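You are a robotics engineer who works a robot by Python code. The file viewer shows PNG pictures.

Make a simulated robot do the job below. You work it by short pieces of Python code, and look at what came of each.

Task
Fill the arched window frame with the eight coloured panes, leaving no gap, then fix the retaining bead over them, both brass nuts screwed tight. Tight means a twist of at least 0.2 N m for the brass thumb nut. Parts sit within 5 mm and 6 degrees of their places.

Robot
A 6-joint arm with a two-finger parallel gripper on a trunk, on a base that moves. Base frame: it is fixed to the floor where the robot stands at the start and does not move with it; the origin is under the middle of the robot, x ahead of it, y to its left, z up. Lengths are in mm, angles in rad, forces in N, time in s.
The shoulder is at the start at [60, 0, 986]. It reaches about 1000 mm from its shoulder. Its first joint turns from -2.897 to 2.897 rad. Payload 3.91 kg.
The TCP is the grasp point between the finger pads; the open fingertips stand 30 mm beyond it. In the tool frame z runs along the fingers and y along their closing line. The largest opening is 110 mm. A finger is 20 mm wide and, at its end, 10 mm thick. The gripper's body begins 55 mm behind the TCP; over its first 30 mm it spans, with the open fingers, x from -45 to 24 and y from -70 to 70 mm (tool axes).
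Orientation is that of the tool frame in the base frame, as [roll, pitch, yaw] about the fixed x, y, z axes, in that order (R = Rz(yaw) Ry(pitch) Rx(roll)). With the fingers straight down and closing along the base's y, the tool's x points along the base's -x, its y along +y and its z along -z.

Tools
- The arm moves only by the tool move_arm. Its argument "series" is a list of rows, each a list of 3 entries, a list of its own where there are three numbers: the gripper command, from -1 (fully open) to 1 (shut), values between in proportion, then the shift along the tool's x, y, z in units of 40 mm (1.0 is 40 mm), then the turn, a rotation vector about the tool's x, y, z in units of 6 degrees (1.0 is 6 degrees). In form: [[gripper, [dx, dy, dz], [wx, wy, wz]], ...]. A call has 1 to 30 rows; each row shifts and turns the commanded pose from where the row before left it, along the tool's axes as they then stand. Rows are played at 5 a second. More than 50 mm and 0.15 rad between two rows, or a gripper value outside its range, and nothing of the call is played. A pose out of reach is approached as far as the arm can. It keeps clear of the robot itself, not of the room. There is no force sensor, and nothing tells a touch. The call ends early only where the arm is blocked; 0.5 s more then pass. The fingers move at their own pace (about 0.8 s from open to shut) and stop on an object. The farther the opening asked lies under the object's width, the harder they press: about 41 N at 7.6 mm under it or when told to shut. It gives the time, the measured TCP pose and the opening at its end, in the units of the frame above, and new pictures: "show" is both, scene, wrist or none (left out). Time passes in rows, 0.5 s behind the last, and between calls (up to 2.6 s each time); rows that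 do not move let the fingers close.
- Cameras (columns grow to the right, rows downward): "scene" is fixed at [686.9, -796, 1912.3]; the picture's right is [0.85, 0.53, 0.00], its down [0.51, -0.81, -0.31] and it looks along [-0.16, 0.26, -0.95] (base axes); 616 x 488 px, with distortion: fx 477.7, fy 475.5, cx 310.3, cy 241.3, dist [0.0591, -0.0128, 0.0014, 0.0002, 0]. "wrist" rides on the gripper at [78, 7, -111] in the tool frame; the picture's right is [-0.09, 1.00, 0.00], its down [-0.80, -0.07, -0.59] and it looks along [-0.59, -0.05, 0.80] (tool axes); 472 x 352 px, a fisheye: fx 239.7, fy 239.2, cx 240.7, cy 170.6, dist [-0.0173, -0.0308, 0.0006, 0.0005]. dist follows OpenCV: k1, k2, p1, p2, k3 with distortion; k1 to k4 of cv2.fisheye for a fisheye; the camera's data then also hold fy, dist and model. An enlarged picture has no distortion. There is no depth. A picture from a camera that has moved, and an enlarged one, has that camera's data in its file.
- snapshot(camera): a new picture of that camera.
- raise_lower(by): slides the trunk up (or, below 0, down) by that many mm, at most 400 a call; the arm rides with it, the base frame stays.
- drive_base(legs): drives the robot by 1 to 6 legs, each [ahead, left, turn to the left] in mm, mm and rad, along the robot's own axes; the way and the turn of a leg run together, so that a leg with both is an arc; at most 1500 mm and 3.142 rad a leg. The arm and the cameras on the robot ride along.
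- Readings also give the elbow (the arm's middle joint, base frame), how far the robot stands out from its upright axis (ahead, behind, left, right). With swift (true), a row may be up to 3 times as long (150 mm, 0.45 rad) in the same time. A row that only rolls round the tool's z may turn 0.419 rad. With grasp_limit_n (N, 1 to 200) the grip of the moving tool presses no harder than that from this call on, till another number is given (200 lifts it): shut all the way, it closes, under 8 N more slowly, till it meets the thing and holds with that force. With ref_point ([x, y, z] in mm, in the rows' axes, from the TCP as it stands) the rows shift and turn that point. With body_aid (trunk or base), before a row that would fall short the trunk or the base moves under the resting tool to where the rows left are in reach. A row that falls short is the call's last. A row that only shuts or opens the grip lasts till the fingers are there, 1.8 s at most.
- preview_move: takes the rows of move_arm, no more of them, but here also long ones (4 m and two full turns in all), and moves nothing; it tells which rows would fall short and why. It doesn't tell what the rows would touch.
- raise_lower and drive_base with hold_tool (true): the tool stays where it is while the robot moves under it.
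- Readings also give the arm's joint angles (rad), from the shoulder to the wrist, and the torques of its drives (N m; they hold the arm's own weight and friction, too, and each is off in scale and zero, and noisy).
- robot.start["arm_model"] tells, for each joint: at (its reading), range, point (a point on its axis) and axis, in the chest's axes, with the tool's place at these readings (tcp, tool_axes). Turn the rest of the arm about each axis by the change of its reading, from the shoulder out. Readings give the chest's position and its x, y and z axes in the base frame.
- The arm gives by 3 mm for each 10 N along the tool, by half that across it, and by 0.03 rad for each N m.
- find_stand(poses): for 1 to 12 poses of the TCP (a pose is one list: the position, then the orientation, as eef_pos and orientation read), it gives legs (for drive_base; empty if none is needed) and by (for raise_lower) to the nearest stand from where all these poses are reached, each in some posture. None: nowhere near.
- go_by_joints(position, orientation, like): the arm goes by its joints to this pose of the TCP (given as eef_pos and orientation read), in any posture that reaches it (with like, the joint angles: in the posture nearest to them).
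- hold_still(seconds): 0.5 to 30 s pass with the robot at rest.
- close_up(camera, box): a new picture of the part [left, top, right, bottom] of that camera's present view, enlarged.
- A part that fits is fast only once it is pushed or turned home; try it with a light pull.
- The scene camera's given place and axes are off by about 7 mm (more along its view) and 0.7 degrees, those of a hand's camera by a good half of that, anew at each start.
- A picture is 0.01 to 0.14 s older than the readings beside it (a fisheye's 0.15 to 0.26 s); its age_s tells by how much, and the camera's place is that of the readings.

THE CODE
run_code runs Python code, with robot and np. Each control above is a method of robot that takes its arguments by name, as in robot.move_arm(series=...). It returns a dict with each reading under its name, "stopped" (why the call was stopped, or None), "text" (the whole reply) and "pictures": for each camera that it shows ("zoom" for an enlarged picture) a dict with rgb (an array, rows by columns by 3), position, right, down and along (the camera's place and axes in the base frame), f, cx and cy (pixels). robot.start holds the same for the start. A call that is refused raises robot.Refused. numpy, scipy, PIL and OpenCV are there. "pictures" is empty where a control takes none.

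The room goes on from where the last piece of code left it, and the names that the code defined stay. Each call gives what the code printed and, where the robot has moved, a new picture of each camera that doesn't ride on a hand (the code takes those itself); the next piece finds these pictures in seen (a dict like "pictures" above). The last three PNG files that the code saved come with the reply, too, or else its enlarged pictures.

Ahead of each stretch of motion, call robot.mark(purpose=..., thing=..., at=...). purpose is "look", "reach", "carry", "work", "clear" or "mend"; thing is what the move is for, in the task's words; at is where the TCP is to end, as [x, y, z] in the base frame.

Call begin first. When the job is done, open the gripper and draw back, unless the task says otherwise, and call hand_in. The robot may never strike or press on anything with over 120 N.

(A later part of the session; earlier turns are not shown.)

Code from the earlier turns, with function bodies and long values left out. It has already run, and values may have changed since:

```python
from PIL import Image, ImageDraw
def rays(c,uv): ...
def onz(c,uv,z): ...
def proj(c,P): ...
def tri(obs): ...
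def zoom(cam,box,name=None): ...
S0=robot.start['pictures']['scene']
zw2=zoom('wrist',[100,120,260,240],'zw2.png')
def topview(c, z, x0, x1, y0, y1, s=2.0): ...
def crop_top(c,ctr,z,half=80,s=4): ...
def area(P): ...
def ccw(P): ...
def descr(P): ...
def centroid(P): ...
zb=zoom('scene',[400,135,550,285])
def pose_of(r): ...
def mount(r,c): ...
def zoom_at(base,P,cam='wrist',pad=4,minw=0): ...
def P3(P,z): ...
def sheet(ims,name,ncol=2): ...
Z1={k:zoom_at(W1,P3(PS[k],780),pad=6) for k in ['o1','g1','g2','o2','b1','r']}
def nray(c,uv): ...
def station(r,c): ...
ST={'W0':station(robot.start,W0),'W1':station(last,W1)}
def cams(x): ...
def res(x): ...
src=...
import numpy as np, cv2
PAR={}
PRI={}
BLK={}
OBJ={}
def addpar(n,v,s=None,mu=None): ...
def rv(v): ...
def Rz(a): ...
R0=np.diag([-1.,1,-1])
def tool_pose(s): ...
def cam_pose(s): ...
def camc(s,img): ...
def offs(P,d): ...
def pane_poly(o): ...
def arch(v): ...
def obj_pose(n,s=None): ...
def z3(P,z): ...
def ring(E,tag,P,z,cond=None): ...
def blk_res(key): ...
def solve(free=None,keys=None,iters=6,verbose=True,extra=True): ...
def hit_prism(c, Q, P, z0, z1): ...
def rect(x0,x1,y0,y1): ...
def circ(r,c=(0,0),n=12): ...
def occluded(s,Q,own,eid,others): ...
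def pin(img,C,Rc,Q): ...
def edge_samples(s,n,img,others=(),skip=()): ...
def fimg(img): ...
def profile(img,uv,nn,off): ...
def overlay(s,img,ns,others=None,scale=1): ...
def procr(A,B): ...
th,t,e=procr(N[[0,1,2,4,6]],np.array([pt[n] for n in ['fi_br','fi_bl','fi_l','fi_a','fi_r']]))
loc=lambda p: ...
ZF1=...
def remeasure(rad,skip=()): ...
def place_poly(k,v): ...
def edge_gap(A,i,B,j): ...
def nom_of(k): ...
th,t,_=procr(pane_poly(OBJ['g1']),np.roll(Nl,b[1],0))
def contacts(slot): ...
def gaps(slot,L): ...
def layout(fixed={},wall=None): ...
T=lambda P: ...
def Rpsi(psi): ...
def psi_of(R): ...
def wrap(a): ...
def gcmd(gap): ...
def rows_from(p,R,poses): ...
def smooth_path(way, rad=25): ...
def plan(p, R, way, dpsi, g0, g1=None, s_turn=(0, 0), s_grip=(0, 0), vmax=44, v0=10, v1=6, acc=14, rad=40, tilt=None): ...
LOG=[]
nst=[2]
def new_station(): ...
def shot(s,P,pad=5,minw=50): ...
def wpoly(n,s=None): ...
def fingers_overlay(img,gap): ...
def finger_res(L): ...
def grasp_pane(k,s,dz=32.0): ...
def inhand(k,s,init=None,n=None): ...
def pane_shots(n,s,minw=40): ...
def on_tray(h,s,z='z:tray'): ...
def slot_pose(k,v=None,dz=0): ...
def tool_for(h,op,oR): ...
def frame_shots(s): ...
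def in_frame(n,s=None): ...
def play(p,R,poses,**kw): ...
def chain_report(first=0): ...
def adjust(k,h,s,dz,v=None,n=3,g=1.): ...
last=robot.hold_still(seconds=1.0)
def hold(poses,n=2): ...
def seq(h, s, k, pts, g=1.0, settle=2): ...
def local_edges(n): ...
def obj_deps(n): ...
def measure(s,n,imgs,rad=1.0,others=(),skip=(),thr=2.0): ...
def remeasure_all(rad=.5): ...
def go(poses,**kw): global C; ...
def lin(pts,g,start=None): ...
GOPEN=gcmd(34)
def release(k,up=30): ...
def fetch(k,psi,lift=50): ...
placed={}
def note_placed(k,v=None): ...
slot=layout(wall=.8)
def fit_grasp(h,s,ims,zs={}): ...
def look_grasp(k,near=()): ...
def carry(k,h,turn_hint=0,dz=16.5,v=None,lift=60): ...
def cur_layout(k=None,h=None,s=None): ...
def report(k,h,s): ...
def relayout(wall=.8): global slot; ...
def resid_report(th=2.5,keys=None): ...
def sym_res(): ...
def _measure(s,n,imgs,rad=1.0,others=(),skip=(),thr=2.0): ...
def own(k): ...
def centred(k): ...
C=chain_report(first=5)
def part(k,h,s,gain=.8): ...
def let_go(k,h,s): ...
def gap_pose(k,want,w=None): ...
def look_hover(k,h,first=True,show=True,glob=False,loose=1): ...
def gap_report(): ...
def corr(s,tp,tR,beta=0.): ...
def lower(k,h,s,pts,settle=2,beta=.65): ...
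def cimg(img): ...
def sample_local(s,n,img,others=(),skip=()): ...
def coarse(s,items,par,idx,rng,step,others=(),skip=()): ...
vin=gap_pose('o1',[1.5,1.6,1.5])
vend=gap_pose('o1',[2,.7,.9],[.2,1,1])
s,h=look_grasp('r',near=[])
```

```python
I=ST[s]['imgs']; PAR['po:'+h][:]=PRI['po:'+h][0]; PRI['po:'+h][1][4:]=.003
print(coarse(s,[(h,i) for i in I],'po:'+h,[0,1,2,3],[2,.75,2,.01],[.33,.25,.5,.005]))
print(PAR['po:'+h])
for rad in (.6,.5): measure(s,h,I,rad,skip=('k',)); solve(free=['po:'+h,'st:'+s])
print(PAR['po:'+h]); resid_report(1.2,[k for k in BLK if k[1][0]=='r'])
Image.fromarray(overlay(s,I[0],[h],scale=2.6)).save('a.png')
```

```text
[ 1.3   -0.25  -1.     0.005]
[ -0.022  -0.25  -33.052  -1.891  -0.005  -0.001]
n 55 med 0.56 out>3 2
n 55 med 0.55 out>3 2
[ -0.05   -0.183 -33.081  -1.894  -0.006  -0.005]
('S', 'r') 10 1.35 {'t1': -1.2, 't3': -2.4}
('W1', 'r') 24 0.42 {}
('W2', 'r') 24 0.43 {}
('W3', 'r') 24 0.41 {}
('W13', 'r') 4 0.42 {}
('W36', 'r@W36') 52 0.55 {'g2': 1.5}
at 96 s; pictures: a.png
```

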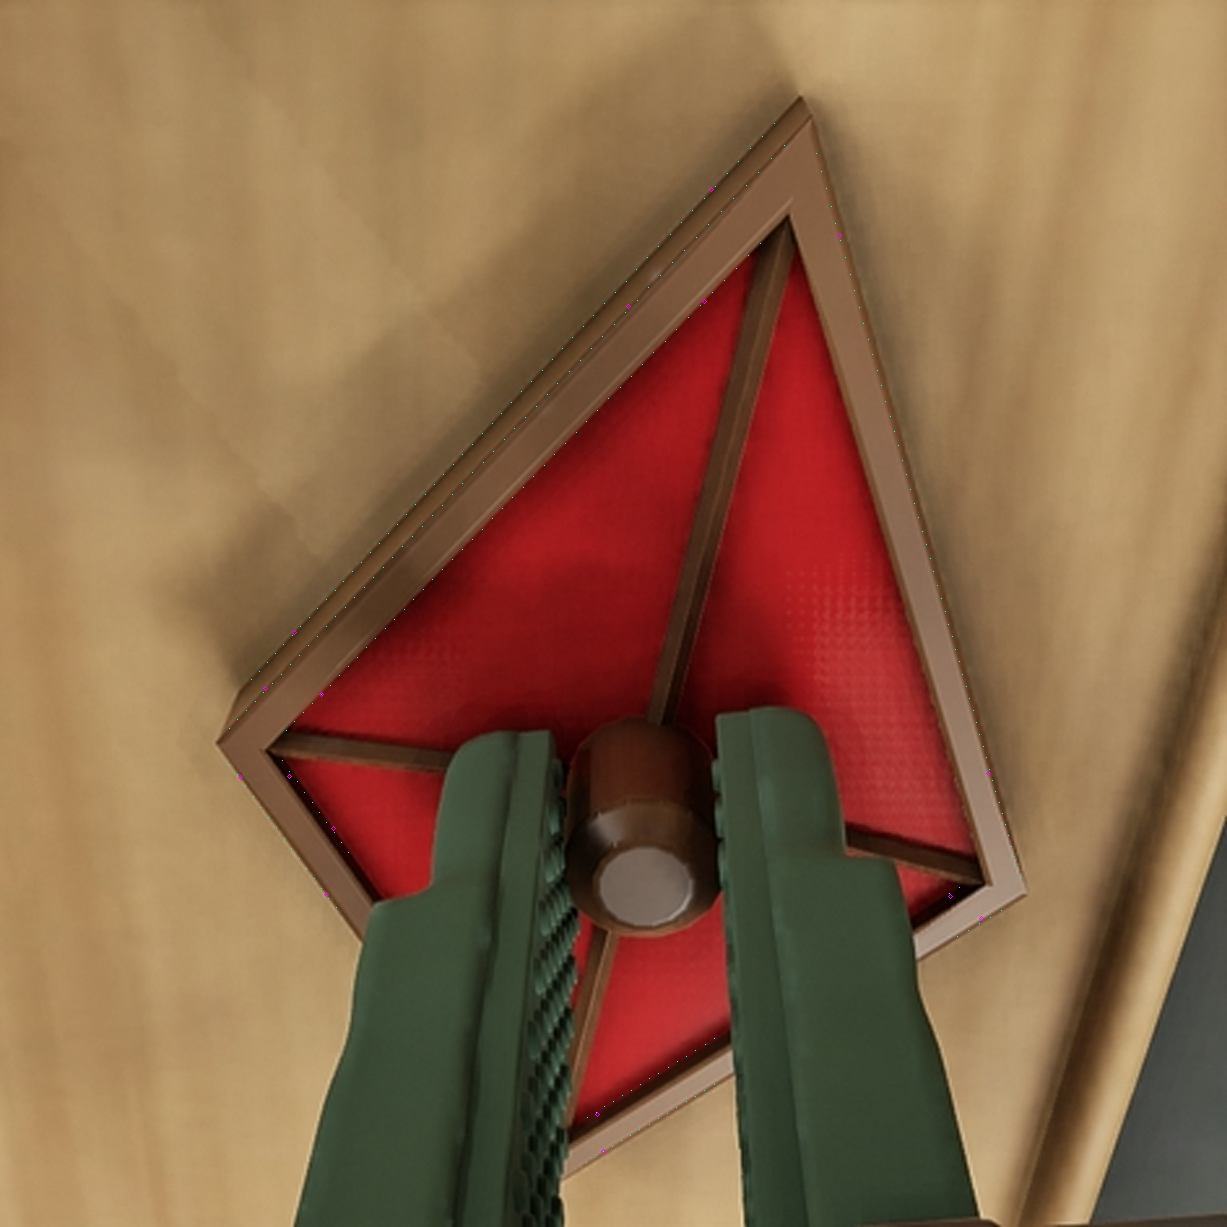

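```python
Zn36=shot(s,[[485,-645,800]],minw=36)
solve(iters=3); relayout(); slot['r']=centred('r')
carry('r',h,12,dz=17)
s,h=look_hover('r',h,loose=1.5)
Image.fromarray(Zn36['rgb']).save('b.png')
```

```text
n 5878 med 0.4 out>3 47
centred [-0.026  0.041  0.001] [1.403 2.027 1.653 1.491 1.531 1.516 1.644 1.44 ]
turn 12.517007408893729
rows 16 t 99.7 stopped None pos [ 585.  -388.2  846.6] err [ 0.594 -0.764 -0.697] rot err [-0.005  0.003 -0.002] gap 14.9 q [-0.632, 0.805, 0.0, 1.482, -0.002, 0.86, 0.241]
  slip [-0.5  0.5  0. ]
n 352 med 0.54 out>3 2
W37 in hand [ -0.493   0.334 -33.117  -1.895  -0.01   -0.004] in frame [ -0.274 124.331  17.316  -0.006] tilt [-0.013 -0.007] off [-0.38  -0.156 -0.003] tool-cmd [0.478 0.105 0.227] [-0.004  0.003 -0.002]
  gaps {'o1r1': [1.86, 2.31], 'o2r2': [1.57, 1.23], 'b1r0': [1.9, 1.68], 'b2r3': [1.31, 0.9]}
  pane fit 52 0.58
at 100 s; pictures: scene, a.png, b.png
```

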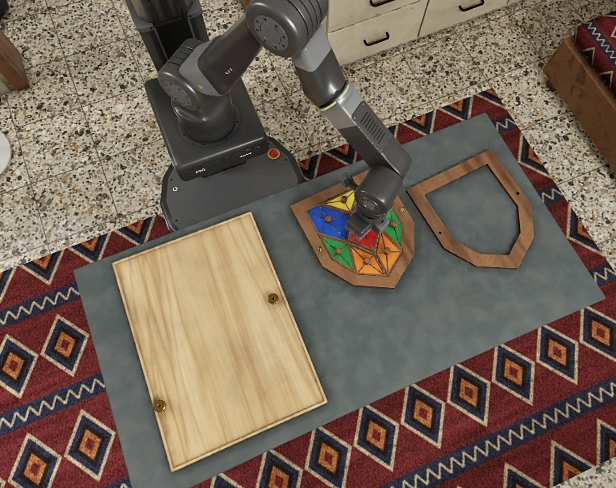

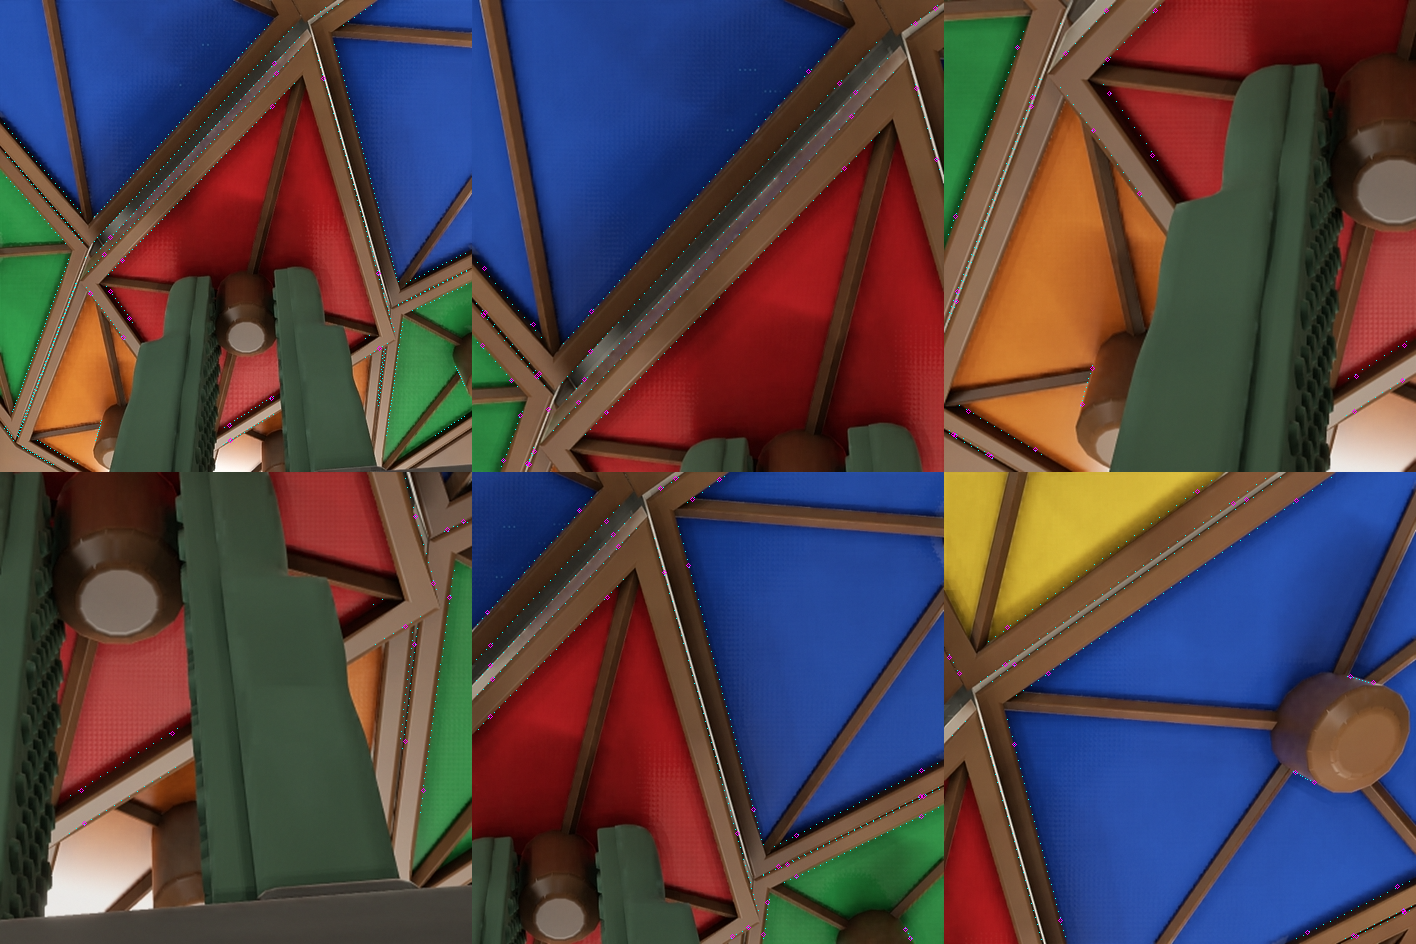

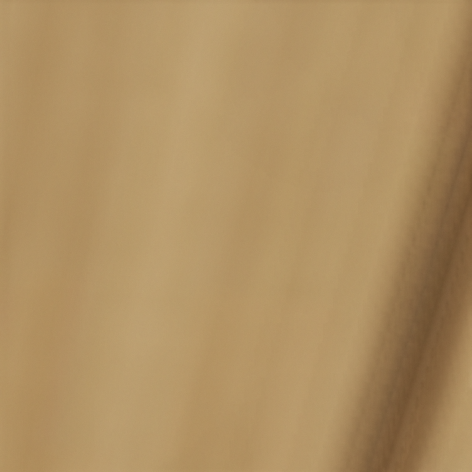

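```python
v=slot['r']
lower('r',h,s,[(v,15,1),(v,12,1),(v,4,2),(v,.2,1)])
s,h=look_hover('r',h,loose=2); print(last['joint torques'],LOG[-2][1]['joint torques'])
```

```text
rows 7 t 101.2 stopped None pos [ 584.4 -388.9  830.8] err [ 0.105 -0.248  1.38 ] rot err [-0.002 -0.003  0.002] gap 14.9 q [-0.623, 0.836, 0.0, 1.485, 0.023, 0.82, 0.211]
  slip [ 0.25 -0.25  0.  ]
n 340 med 0.56 out>3 6
W38 in hand [ -0.445   0.113 -32.686  -1.897  -0.015  -0.   ] in frame [  1.191 123.96    0.576  -0.002] tilt [ 0.001 -0.001] off [ 1.084 -0.527  0.002] tool-cmd [-0.715 -0.13   0.928] [-0.    -0.004  0.001]
  gaps {'o1r1': [0.84, 1.61], 'o2r2': [2.74, 2.72], 'b1r0': [0.22, 0.37], 'b2r3': [2.21, 2.17]}
  pane fit 44 0.5
[-1.12, -32.0, -0.04, -4.56, -0.5, 0.04, -0.1] [-0.85, -33.11, -0.12, -4.56, -0.62, 0.01, -0.1]
at 101 s; pictures: scene, a.png
```

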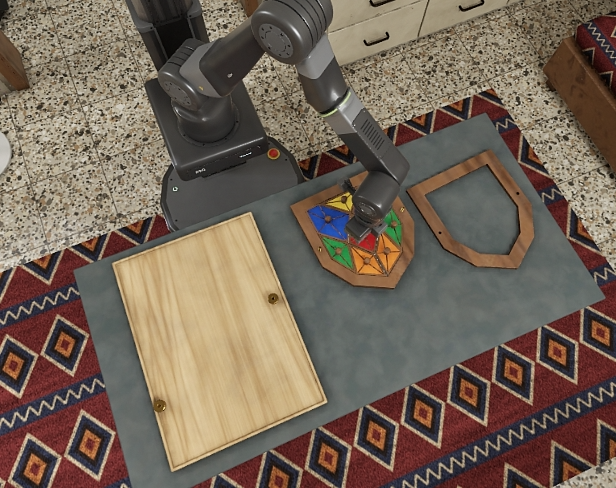

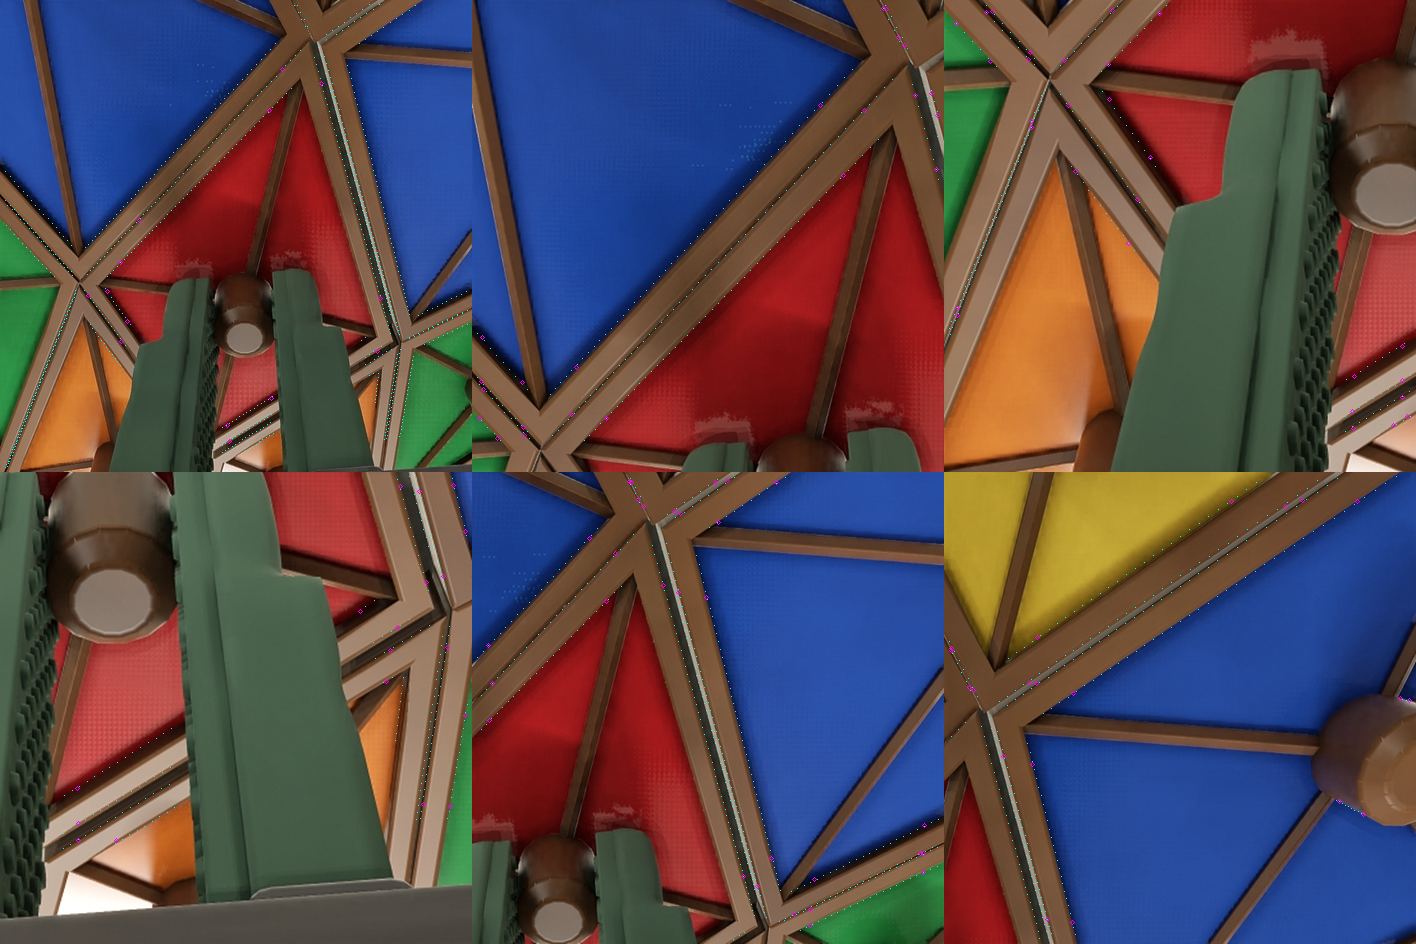

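```python
s=let_go('r',h,s); gap_report()
nom=layout()
for k,n in placed.items(): print(k,in_frame(n)[0][[0,1,3]]-nom[k])
SB=[zoom('scene',[u-45,v-36,u+45,v+36]) for u,v in [(440,200),(490,175),(505,215),(490,250),(455,240)]]
cb=camc('S',zb); zt=790
bi=onz(cb,[(347,95),(148,193),(241,340),(322,384),(418,389),(455,315),(447,231)],zt)[:,:2]
bo=onz(cb,[(360,47),(91,177),(209,366),(315,426),(446,432),(497,328),(488,222)],zt)[:,:2]
bh=onz(cb,[(198,317),(445,190)],zt)[:,:2]
th,t,e=procr(arch(PAR['fout']),bo); print(np.degrees(th),t,e); loc=lambda p:(p-t)@Rz(th)[:2,:2]
print(loc(bi),loc(bo),loc(bh),PAR['stud'],PAR['fout'],PAR['fdim'],np.degrees(PAR['po:F'][2]))
sheet([i['rgb'] for i in SB[:4]],'a.png')
```

```text
rows 1 t 102.0 stopped None pos [ 584.2 -389.4  830.9] err [-0.095 -0.748  1.48 ] rot err [-0.002 -0.003  0.002] gap 33.5 q [-0.623, 0.836, 0.0, 1.487, 0.021, 0.819, 0.211]
n 354 med 0.49 out>3 6
free height (array([  0.803, 124.402,   0.313,  -0.001]), array([ 0.004, -0.003]))
n 6924 med 0.41 out>3 52
r rests at [  0.787 124.525   0.171  -0.001] was [  1.191 123.96   -0.002]
Traceback (most recent call last):
  File "code63", line 2, in <module>
    s=let_go('r',h,s); gap_report()
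  File "code40", line 14, in let_go
    solve(iters=3); print(k,'rests at',in_frame(n)[0],'was',v); relayout()
                                                                ~~~~~~~~^^
  File "code30", line 35, in relayout
    slot=layout(fixed={a:in_frame(n)[0][[0,1,3]] for a,n in placed.items()},wall=wall)
  File "code14", line 37, in layout
    s=least_squares(f,np.concatenate([slot[k] for k in ks])); return mk(s.x)
                      ~~~~~~~~~~~~~~^^^^^^^^^^^^^^^^^^^^^^^
ValueError: need at least one array to concatenate
at 102 s; pictures: scene, 616_zoom.png, 617_zoom.png, 618_zoom.png
```

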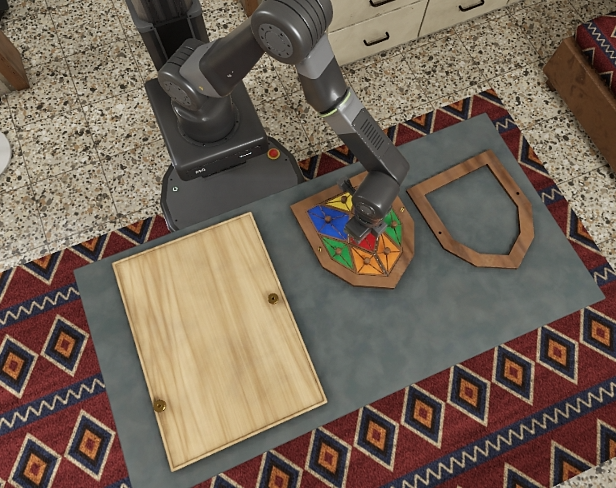

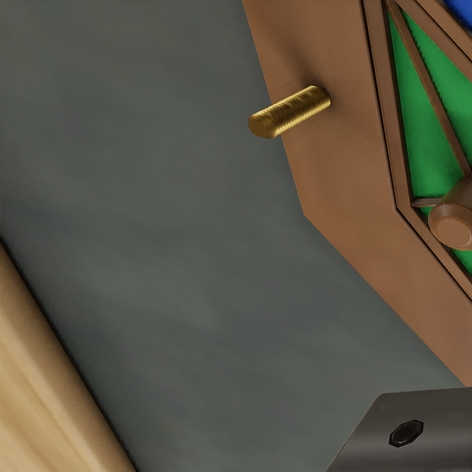

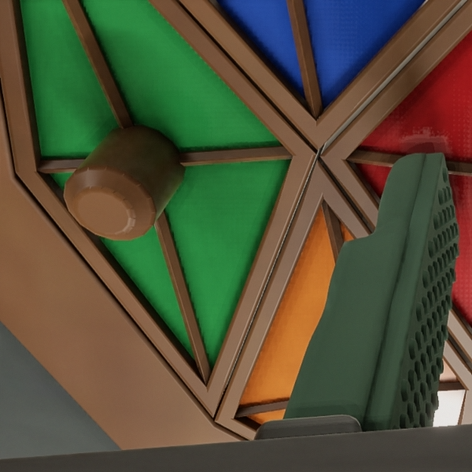

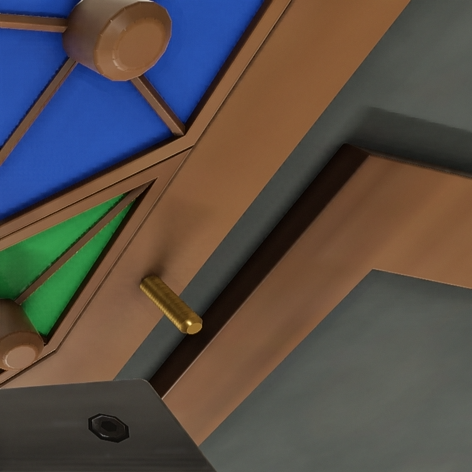

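```python
s='W%d'%(nst[0]-1); gap_report()
nom=layout()
for k,n in placed.items(): print(k,in_frame(n)[0][[0,1,3]]-nom[k])
SB=[zoom('scene',[u-45,v-36,u+45,v+36]) for u,v in [(440,200),(490,175),(505,215),(490,250),(455,240)]]
cb=camc('S',zb); zt=790
bi=onz(cb,[(347,95),(148,193),(241,340),(322,384),(418,389),(455,315),(447,231)],zt)[:,:2]
bo=onz(cb,[(360,47),(91,177),(209,366),(315,426),(446,432),(497,328),(488,222)],zt)[:,:2]
bh=onz(cb,[(198,317),(445,190)],zt)[:,:2]
th,t,e=procr(arch(PAR['fout']),bo); print(np.degrees(th),t,e); loc=lambda p:(p-t)@Rz(th)[:2,:2]
print(loc(bi),loc(bo),loc(bh),PAR['stud'],PAR['fout'],PAR['fdim'],np.degrees(PAR['po:F'][2]))
sheet([i['rgb'] for i in SB[:4]],'a.png')
```

```text
{'o1o20': [3.07, 3.41], 'o1r1': [0.79, 1.47], 'o1F2': [0.41, 0.79], 'g2o10': [0.24, 0.45], 'g2F4': [0.47, 1.06], 'g2F3': [0.62, 1.15], 'o2r2': [1.83, 2.11], 'o2F1': [1.07, 1.05], 'g1o22': [0.34, 0.55], 'g1F0': [0.8, 0.98], 'g1F6': [0.12, 0.21], 'b1g23': [0.73, 0.02], 'b1y1': [0.12, 0.35], 'b1r0': [0.71, 0.96], 'b1F5': [0.34, 0.31], 'b1F4': [0.35, 0.21], 'b2g12': [0.68, 0.22], 'b2y2': [0.94, 1.19], 'b2r3': [2.02, 2.04], 'b2F6': [0.57, 0.31], 'b2F5': [0.74, 0.54], 'yF5': [2.24, 1.61]}
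b2 [-0.768 -0.328  0.005]
b1 [ 0.841 -0.74   0.   ]
y [0.271 1.078 0.005]
g2 [ 0.32  -0.719 -0.007]
g1 [-0.639 -0.698 -0.003]
o2 [-0.918 -0.805  0.001]
o1 [ 1.1   -0.454 -0.005]
r [ 0.762 -0.554  0.005]
-120.2810085130673 [ 704.208 -119.809] 1.3142591165189739
[[-94.829   6.591]
 [ 95.972   6.646]
 [ 97.518 145.545]
 [ 61.747 204.097]
 [ -1.352 241.176]
 [-61.71  204.583]
 [-97.407 143.374]] [[-129.399  -25.454]
 [ 129.217  -26.261]
 [ 130.905  152.094]
 [  85.152  229.58 ]
 [  -0.55   279.139]
 [ -84.434  228.37 ]
 [-130.891  151.934]] [[ 116.943  114.258]
 [-116.68   113.351]] [ 116.904  113.679 -116.868  113.545] [129.852 153.464  84.364 228.871 278.899 -27.084] [11.527 16.673  2.849 24.   ] -120.82878026682597
at 102 s; pictures: a.png
```

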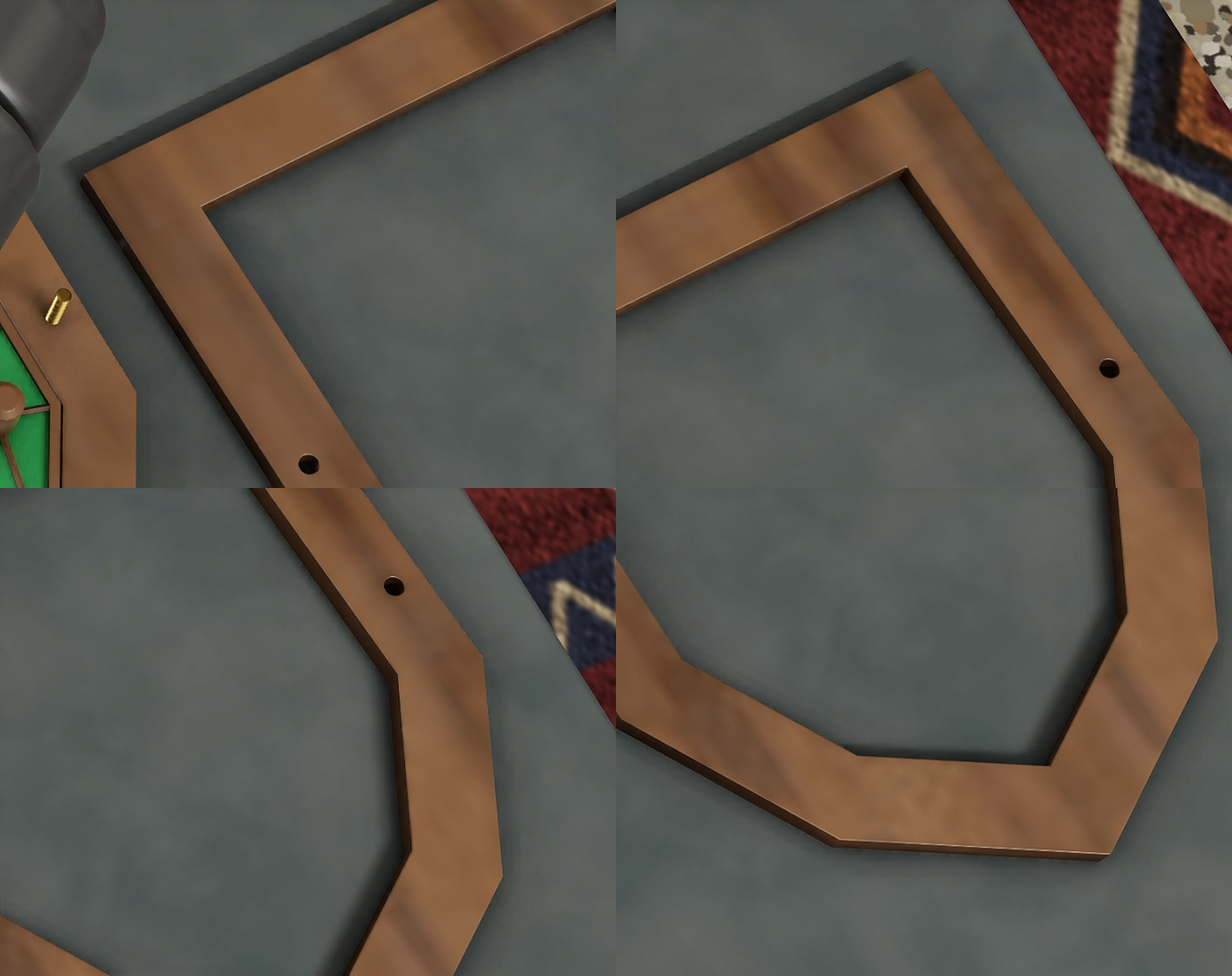

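```python
OBJ['B']=dict(kind='bead',z='z:bead'); addpar('z:bead',[790.5],2); addpar('po:B',[*t,th],[5,5,.03])
Ib=offs(arch(np.r_[PAR['fin'],0]),-5.7); addpar('bin',[Ib[2,0],Ib[2,1],Ib[3,0],Ib[3,1],Ib[4,1],Ib[0,1]],1.5)
addpar('bout',PAR['fout'].copy(),[.5,.5,.5,.5,.5,.02]); addpar('bdim',[10,4],[1.5,.5]); addpar('hole',PAR['stud'].copy(),.5)
SB.append(zoom('scene',[440-20,233-16,440+20,233+16])); SB.append(zoom('scene',[518-20,193-16,518+20,193+16]))
BI={'S':SB,'W0':[zw2],'W1':[ZF1[2],ZF1[5],Z1['s2']]}
for s_ in ['W6','W7','W8',s]: BI[s_]=[ST[s_]['imgs'][-1]]
print(coarse('S',[('B',i) for i in SB[:5]],'po:B',[0,1,2],[1.5,1.5,.006],[.5,.5,.003]))
for rad in (1.5,1.,.7,.5):
    for s_,ims in BI.items(): measure(s_,'B',ims,rad,others=['F'])
    sd=solve(free=['po:B','z:bead','bin','bout','bdim','hole'],verbose=True)
for k in ['po:B','z:bead','bin','bout','bdim','hole']: print(k,PAR[k],sd[k])
resid_report(1.5,[k for k in BLK if k[1]=='B'])
O,I_=arch(PAR['bout']),arch(PAR['bin']); print('CoM',(centroid(O)*area(O)-centroid(I_)*area(I_))/(area(O)-area(I_)),area(O)-area(I_))
sheet([overlay('S',SB[5],['B']),overlay('S',SB[3],['B']),overlay('W7',BI['W7'][0],['B']),overlay('W1',ZF1[5],['B'])],'a.png')
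```

```text
[ 0.  -0.5  0. ]
n 356 med 0.35 out>3 1
n 366 med 0.36 out>3 1
n 364 med 0.36 out>3 0
n 364 med 0.36 out>3 0
po:B [ 704.262 -119.997   -2.097] [0.052 0.039 0.   ]
z:bead [789.534] [0.058]
bin [ 97.097 144.443  60.653 204.99  241.054   5.488] [0.038 0.121 0.145 0.153 0.107 0.073]
bout [129.699 153.542  84.188 229.051 279.056 -27.085] [0.036 0.118 0.144 0.143 0.117 0.02 ]
bdim [9.528 3.835] [0.087 0.016]
hole [ 116.862  113.776 -116.891  113.758] [0.04  0.063 0.044 0.07 ]
('S', 'B') 256 0.35 {}
('W0', 'B') 8 0.39 {}
('W1', 'B') 56 0.26 {}
('W6', 'B') 14 0.36 {}
('W7', 'B') 10 0.33 {'b0': 1.9}
('W8', 'B') 10 1.14 {'i0': -2.5}
('W39', 'B') 10 0.48 {}
CoM [  0.    101.755] 28491.71986791736
at 102 s; pictures: a.png
```

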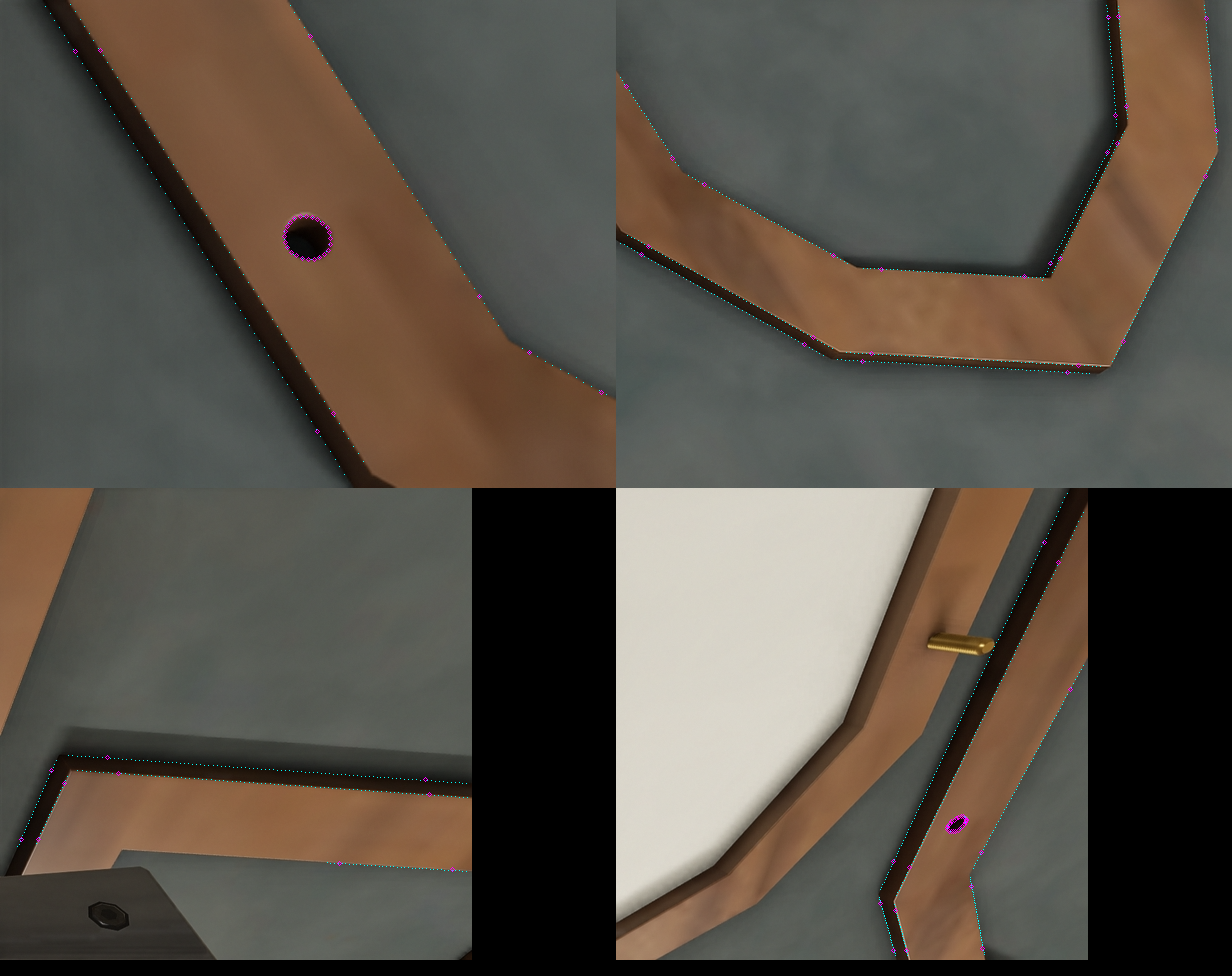

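```python
bp,bR=obj_pose('B'); aG=(PAR['bin'][0]+PAR['bout'][0])/2
gp=bp+bR@[aG,102,0]; tgt=np.r_[gp[:2],PAR['z:bead'][0]-10+2+30]; psi=PAR['po:B'][2]+np.pi/2
zt=C[0][2]+45
poses=hold(plan(C[0],C[1],[np.r_[C[0][:2],zt],np.r_[tgt[:2],zt],tgt],wrap(psi-psi_of(C[1])),GOPEN,gcmd(46),s_turn=(25,40),s_grip=(30,60),v0=8,v1=3,acc=9,rad=28),2)
print(tgt,np.degrees(psi),robot.preview_move(series=rows_from(*C,poses))['text'])
robot.mark(purpose='reach',thing='retaining bead',at=tgt.tolist())
go(poses)
s=new_station(); Image.fromarray(ST[s]['base']['rgb']).resize((944,704),Image.LANCZOS).save('w.png')
def bead_shots(s):
    ims=[]
    for b in [(190,10,290,110),(190,90,290,190),(280,10,380,110),(360,30,440,110),(400,90,460,150),(425,125,471,185),(100,10,200,110),(90,100,200,210)]:
        z=zoom('wrist',b); ims.append(z); ST[s]['imgs'].append(z)
    return ims
bi_=bead_shots(s); oth=['B','F']+list(placed.values())
print(coarse(s,[('B',i) for i in bi_],'st:'+s,[0,1,2],[1.5,1.5,2],[.5,.5,.5],others=oth))
for rad in (.9,.6,.5):
    measure(s,'B',bi_,rad,others=oth); measure(s,'F',bi_[6:],rad,others=oth); solve(free=['st:'+s,'po:B','z:bead','bdim'])
p,R=tool_pose(s); bp,bR=obj_pose('B'); print('tool in bead',(p-bp)@bR,wrap(psi_of(R)-PAR['po:B'][2]-np.pi/2),R[:,2],aG,PAR['bdim'],PAR['z:bead'],p-C[0])
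sheet([overlay(s,i,['B','F'],others=oth) for i in bi_[:6]],'a.png',3)
```

```text
[ 735.525 -269.281  811.534] -30.143102031464576 every row is in reach
rows 13 t 104.7 stopped None pos [ 735.1 -269.   809.9] err [-0.425  0.281 -1.634] rot err [-0.     0.001  0.006] gap 45.9 q [-0.805, 1.124, 0.0, 0.916, 0.003, 1.103, 0.714]
[-0.5  0.5  1.5]
n 503 med 0.42 out>3 19
n 501 med 0.4 out>3 7
n 503 med 0.4 out>3 6
tool in bead [112.601 100.713  21.933] 0.004561507393900488 [-0. -0. -1.] 113.39783988222888 [9.613 3.889] [789.623] [-0.723  1.295  0.023]
at 105 s; pictures: scene, w.png, a.png
```

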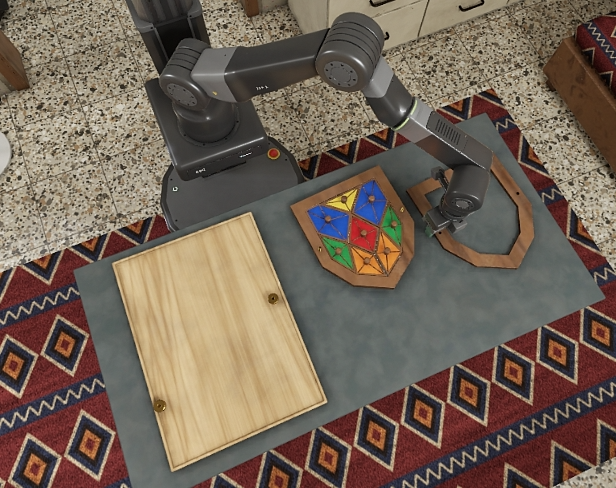

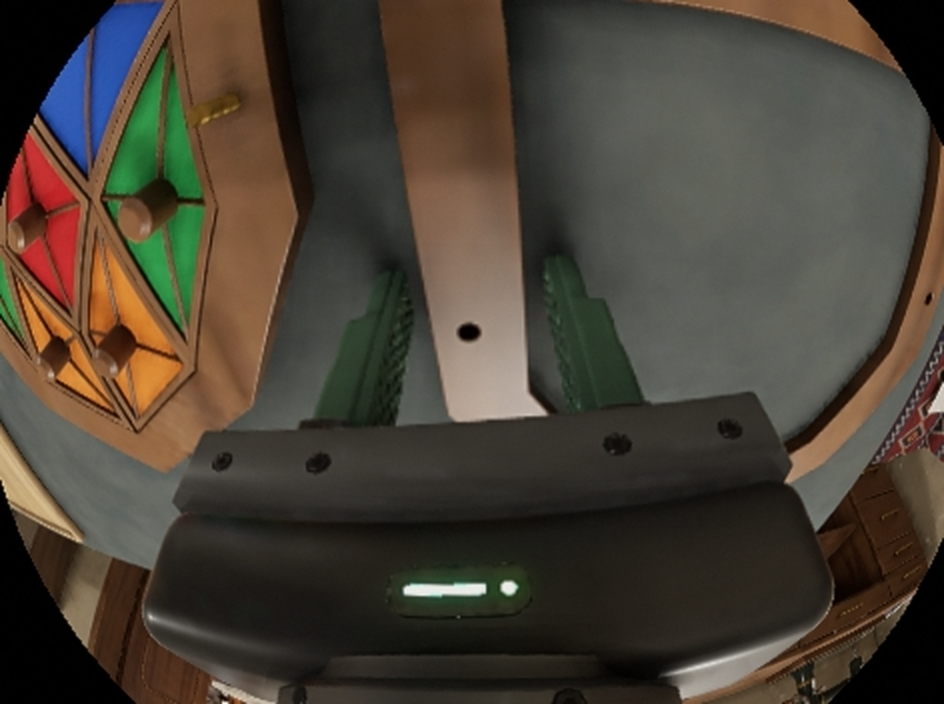

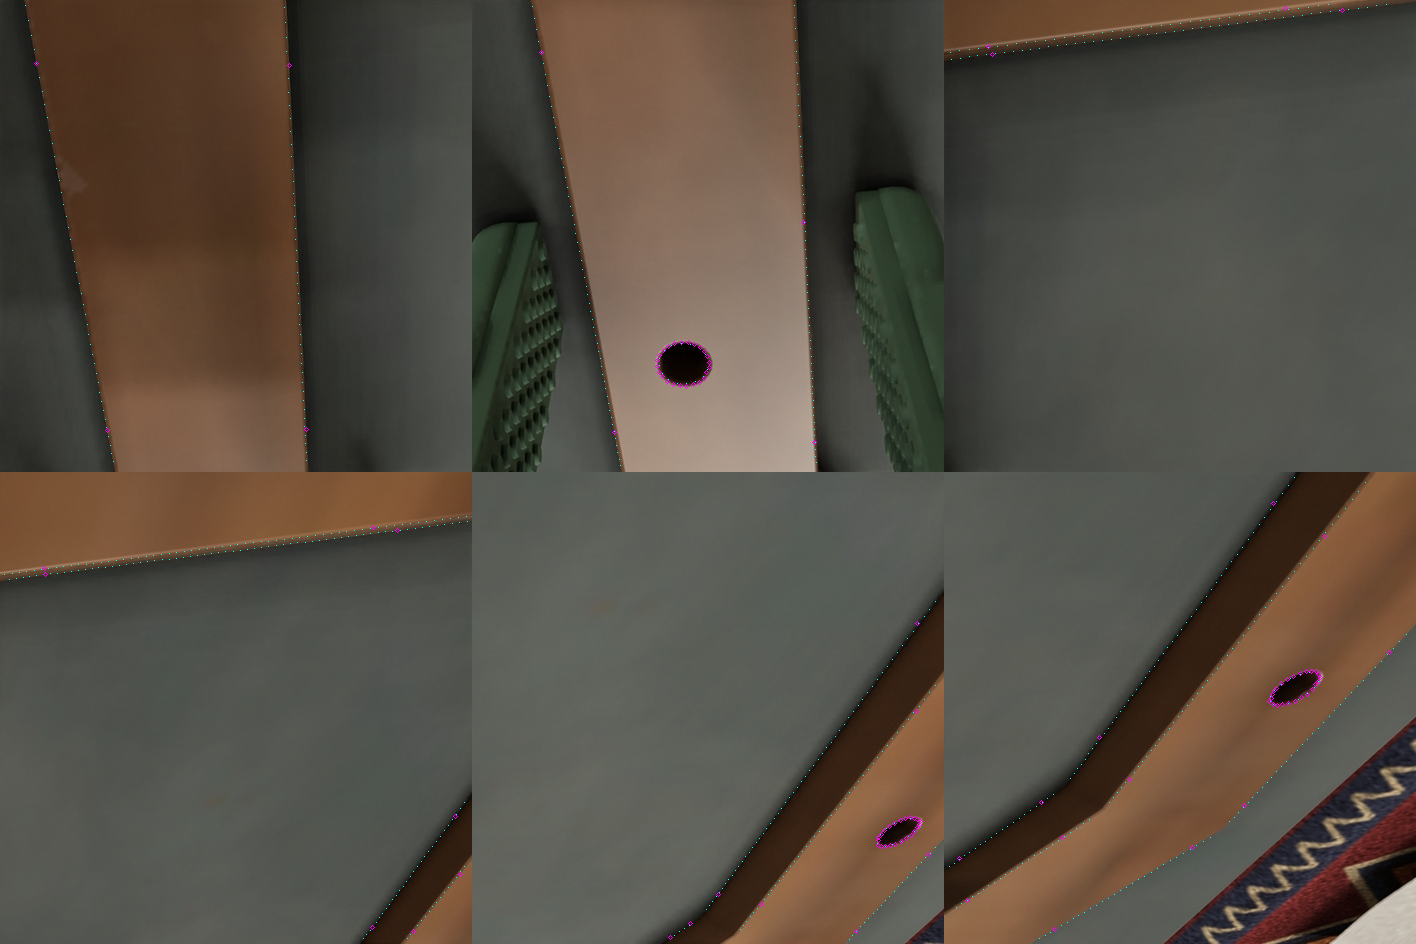

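```python
q=C[0]+bR@[.6,.9,-.6]; Q=Rz(-.003)@C[1]
go([(gcmd(42),q,Q),(1.,q,Q),(1.,q,Q)])
hB=inhand('B',s,n='B@0'); PRI['po:'+hB][1][4:]=.05
robot.mark(purpose='carry',thing='retaining bead',at=[517,-474,839])
go(hold(lin([(q+[0,0,4],Q,1),(q+[0,0,14],Q,1),(q+[0,0,50],Q,2),(q+[0,0,60],Q,1)],1.),2))
s=new_station(); Image.fromarray(ST[s]['base']['rgb']).resize((944,704),Image.LANCZOS).save('w.png')
bi_=bead_shots(s); print(last['joint torques'],LOG[-3][1]['joint torques'])
sheet([overlay(s,i,[hB]) for i in bi_[:6]],'a.png',3)
```

```text
rows 3 t 105.8 stopped None pos [ 735.7 -269.3  808.9] err [-0.302  0.952 -2.034] rot err [-0.002 -0.    -0.   ] gap 32.5 q [-0.805, 1.126, 0.0, 0.913, 0.0, 1.105, 0.721]
rows 7 t 107.3 stopped None pos [ 737.2 -269.8  871.1] err [1.198 0.452 0.166] rot err [-0.004  0.004 -0.001] gap 32.5 q [-0.803, 1.049, 0.0, 0.883, -0.002, 1.215, 0.723]
[-0.66, -42.35, -0.25, -6.64, -0.74, -0.06, -0.02] [-0.3, -42.3, 0.11, -4.97, -0.73, -0.02, -0.08]
at 107 s; pictures: scene, w.png, a.png
```

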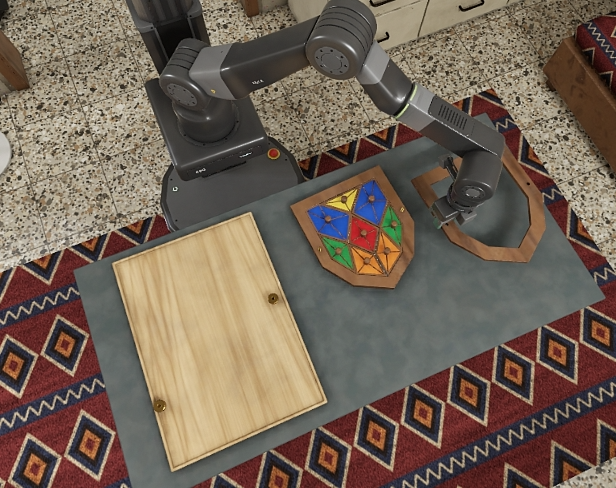

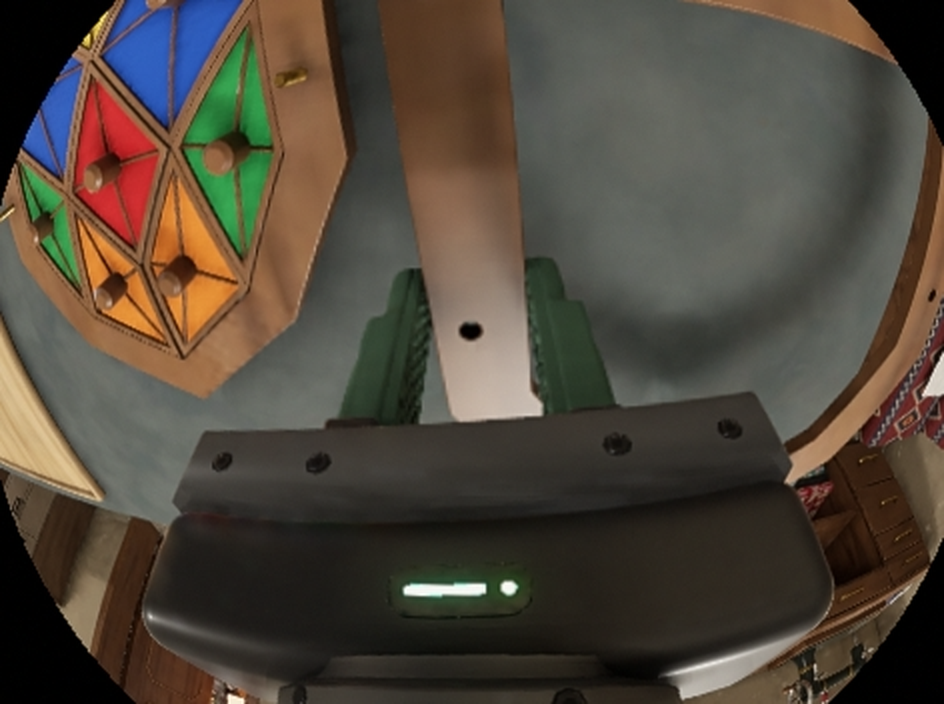

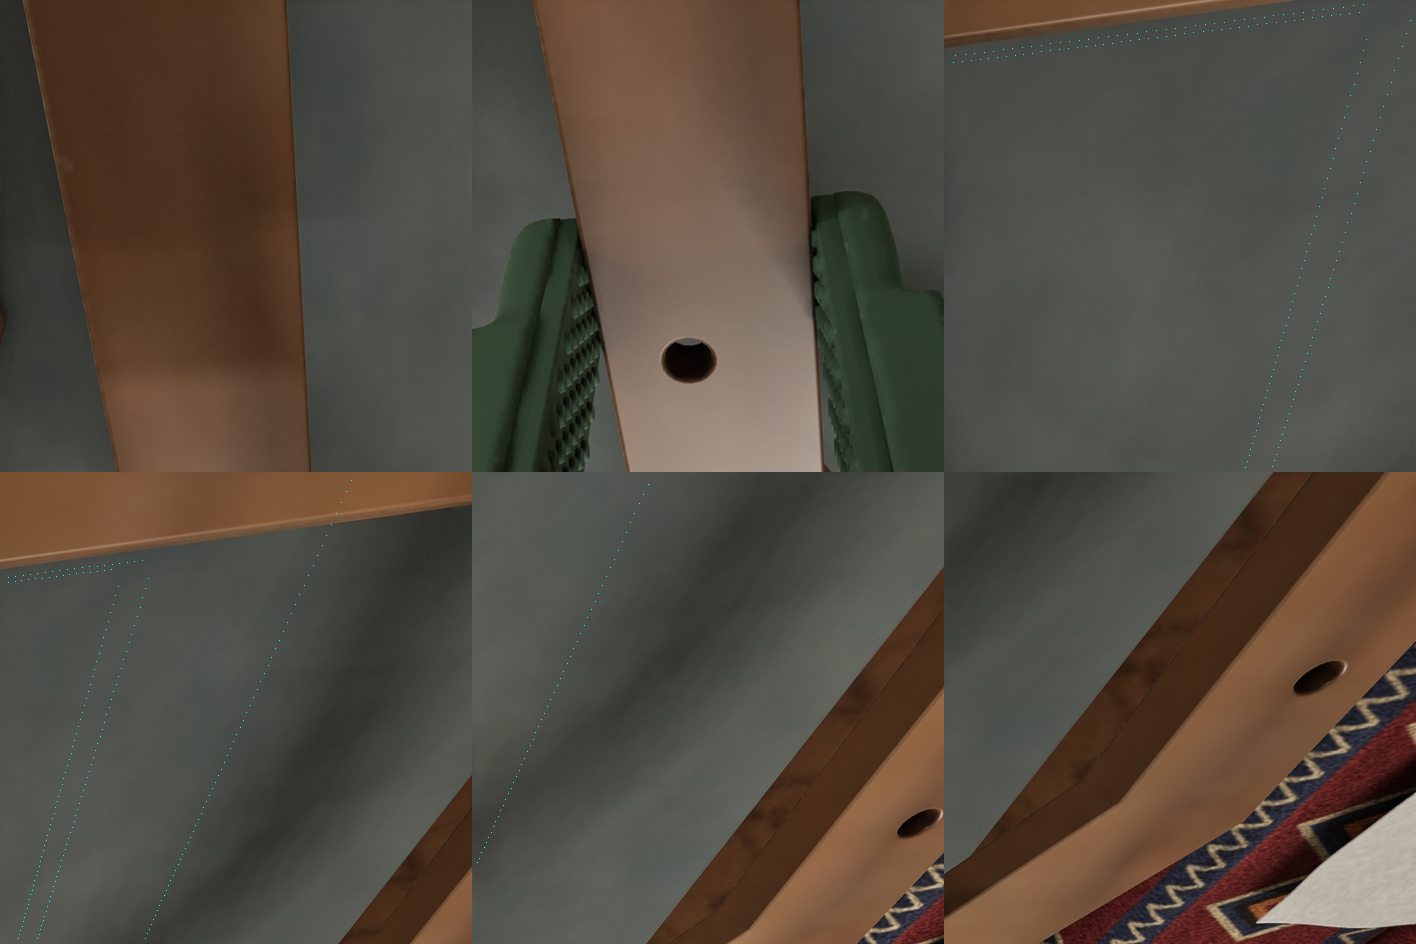

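```python
_op=obj_pose
def obj_pose(n,s=None): return _op(n,OBJ[n].get('at',s))
_od2=obj_deps
def obj_deps(n): return _od2(n)+(['st:'+OBJ[n]['at']] if 'at' in OBJ[n] else [])
_solve=solve
src_solve=src[src.index('def solve('):src.index('def hit_prism(')].replace("['st:'+key[0]]+(['mount'] if key[0]!='S' else [])+obj_deps(key[1])","list(dict.fromkeys(['st:'+key[0]]+(['mount'] if key[0]!='S' else [])+obj_deps(key[1])))")
exec(src_solve)
s_g='W%d'%(nst[0]-2); p,R=tool_pose(s_g); Rb=R@R0; bp,bR=obj_pose('B'); M=Rb.T@bR
init=np.r_[Rb.T@(bp-p)+[-.9,.8,.6],np.arctan2(M[1,0],M[0,0])+.004,0,0]; print(init)
def bead_obj(s,init,sig=[2,2,3,.02,.03,.03]):
    n='B@'+s; OBJ[n]=dict(kind='bead',hand=True,at=s); addpar('po:'+n,init,sig); return n
def hole_pts(n):
    p,R=obj_pose(n); return z3(PAR['hole'].reshape(2,2),0)@R.T+p,R
def scene_shot(P,hw=22):
    u,v=proj(camc('S',S0),P)[0]; return zoom('scene',[u-hw,v-hw*.8,u+hw,v+hw*.8])
def pivot_search(s,n,items,rng,step,others=()):
    # search yaw and tilts about the grip point
    v0=PAR['po:'+n].copy(); g=np.array([aG,102,-4]); Rm=lambda v:rv([v[4],v[5],0])@Rz(v[3]); G=v0[:3]+Rm(v0)@g
    addpar('piv',np.zeros(6)); global obj_pose
    old=obj_pose
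    def op(m,s_=None):
        if m==n:
            v=v0+PAR['piv']; v[:3]=G+PAR['piv'][:3]-Rm(v)@g; PAR['po:'+n][:]=v
        return old(m,s_)
    obj_pose=op
    try: d=coarse(s,items,'piv',list(range(6)),rng,step,others=others); obj_pose(n,s)
    finally: obj_pose=old
    return d
hB=bead_obj(s,init)
print(pivot_search(s,hB,[(hB,i) for i in bi_[:6]],[0,0,.5,.004,.03,.012],[1,1,.5,.002,.003,.003]))
print(pivot_search(s,hB,[(hB,i) for i in bi_[:6]],[.5,.3,.5,.002,.003,.003],[.5,.3,.5,.002,.0015,.0015]))
bp2,bR2=obj_pose(hB); SS=[scene_shot(bp2+bR2@v,36) for v in ([-113,170,0],[0,255,0],[113,0,0],[-113,40,0])]
oth=[hB,'F']+list(placed.values())
for rad in (.9,.6,.5):
    measure(s,hB,bi_[:6],rad); measure('S',hB,SS,rad+.5)
    for o in oth[1:]: measure(s,o,bi_[6:],rad,others=oth,skip=('b',))
    sd=solve(free=['st:'+s,'po:'+hB])
print(PAR['po:'+hB],sd['po:'+hB],hole_pts(hB),tool_pose(s)[0]-C[0]); resid_report(1.5,[k for k in BLK if k[1]==hB])
sheet([overlay(s,i,[hB]) for i in [bi_[1],bi_[3],bi_[5]]]+[overlay('S',i,[hB])[:472,72:544] for i in SS[:3]],'a.png',3)
```

```text
[-101.101  113.87   -21.264   -1.571    0.       0.   ]
[ 0.     0.    -0.5    0.004  0.003 -0.   ]
[-0.5   -0.3    0.5    0.002  0.     0.003]
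n 300 med 0.48 out>3 18
n 296 med 0.43 out>3 6
n 295 med 0.43 out>3 3
[-102.233  113.088  -19.824   -1.567    0.       0.006] [0.034 0.032 0.071 0.    0.    0.001] (array([[ 744.872, -278.842,  850.111],
       [ 862.132,  -76.631,  848.934]]), array([[-0.502,  0.865,  0.007],
       [-0.865, -0.502,  0.002],
       [ 0.005, -0.005,  1.   ]])) [ 0.259  0.449 -0.294]
('W41', 'B@W41') 109 0.38 {}
('S', 'B@W41') 98 0.5 {}
at 107 s; pictures: a.png
```

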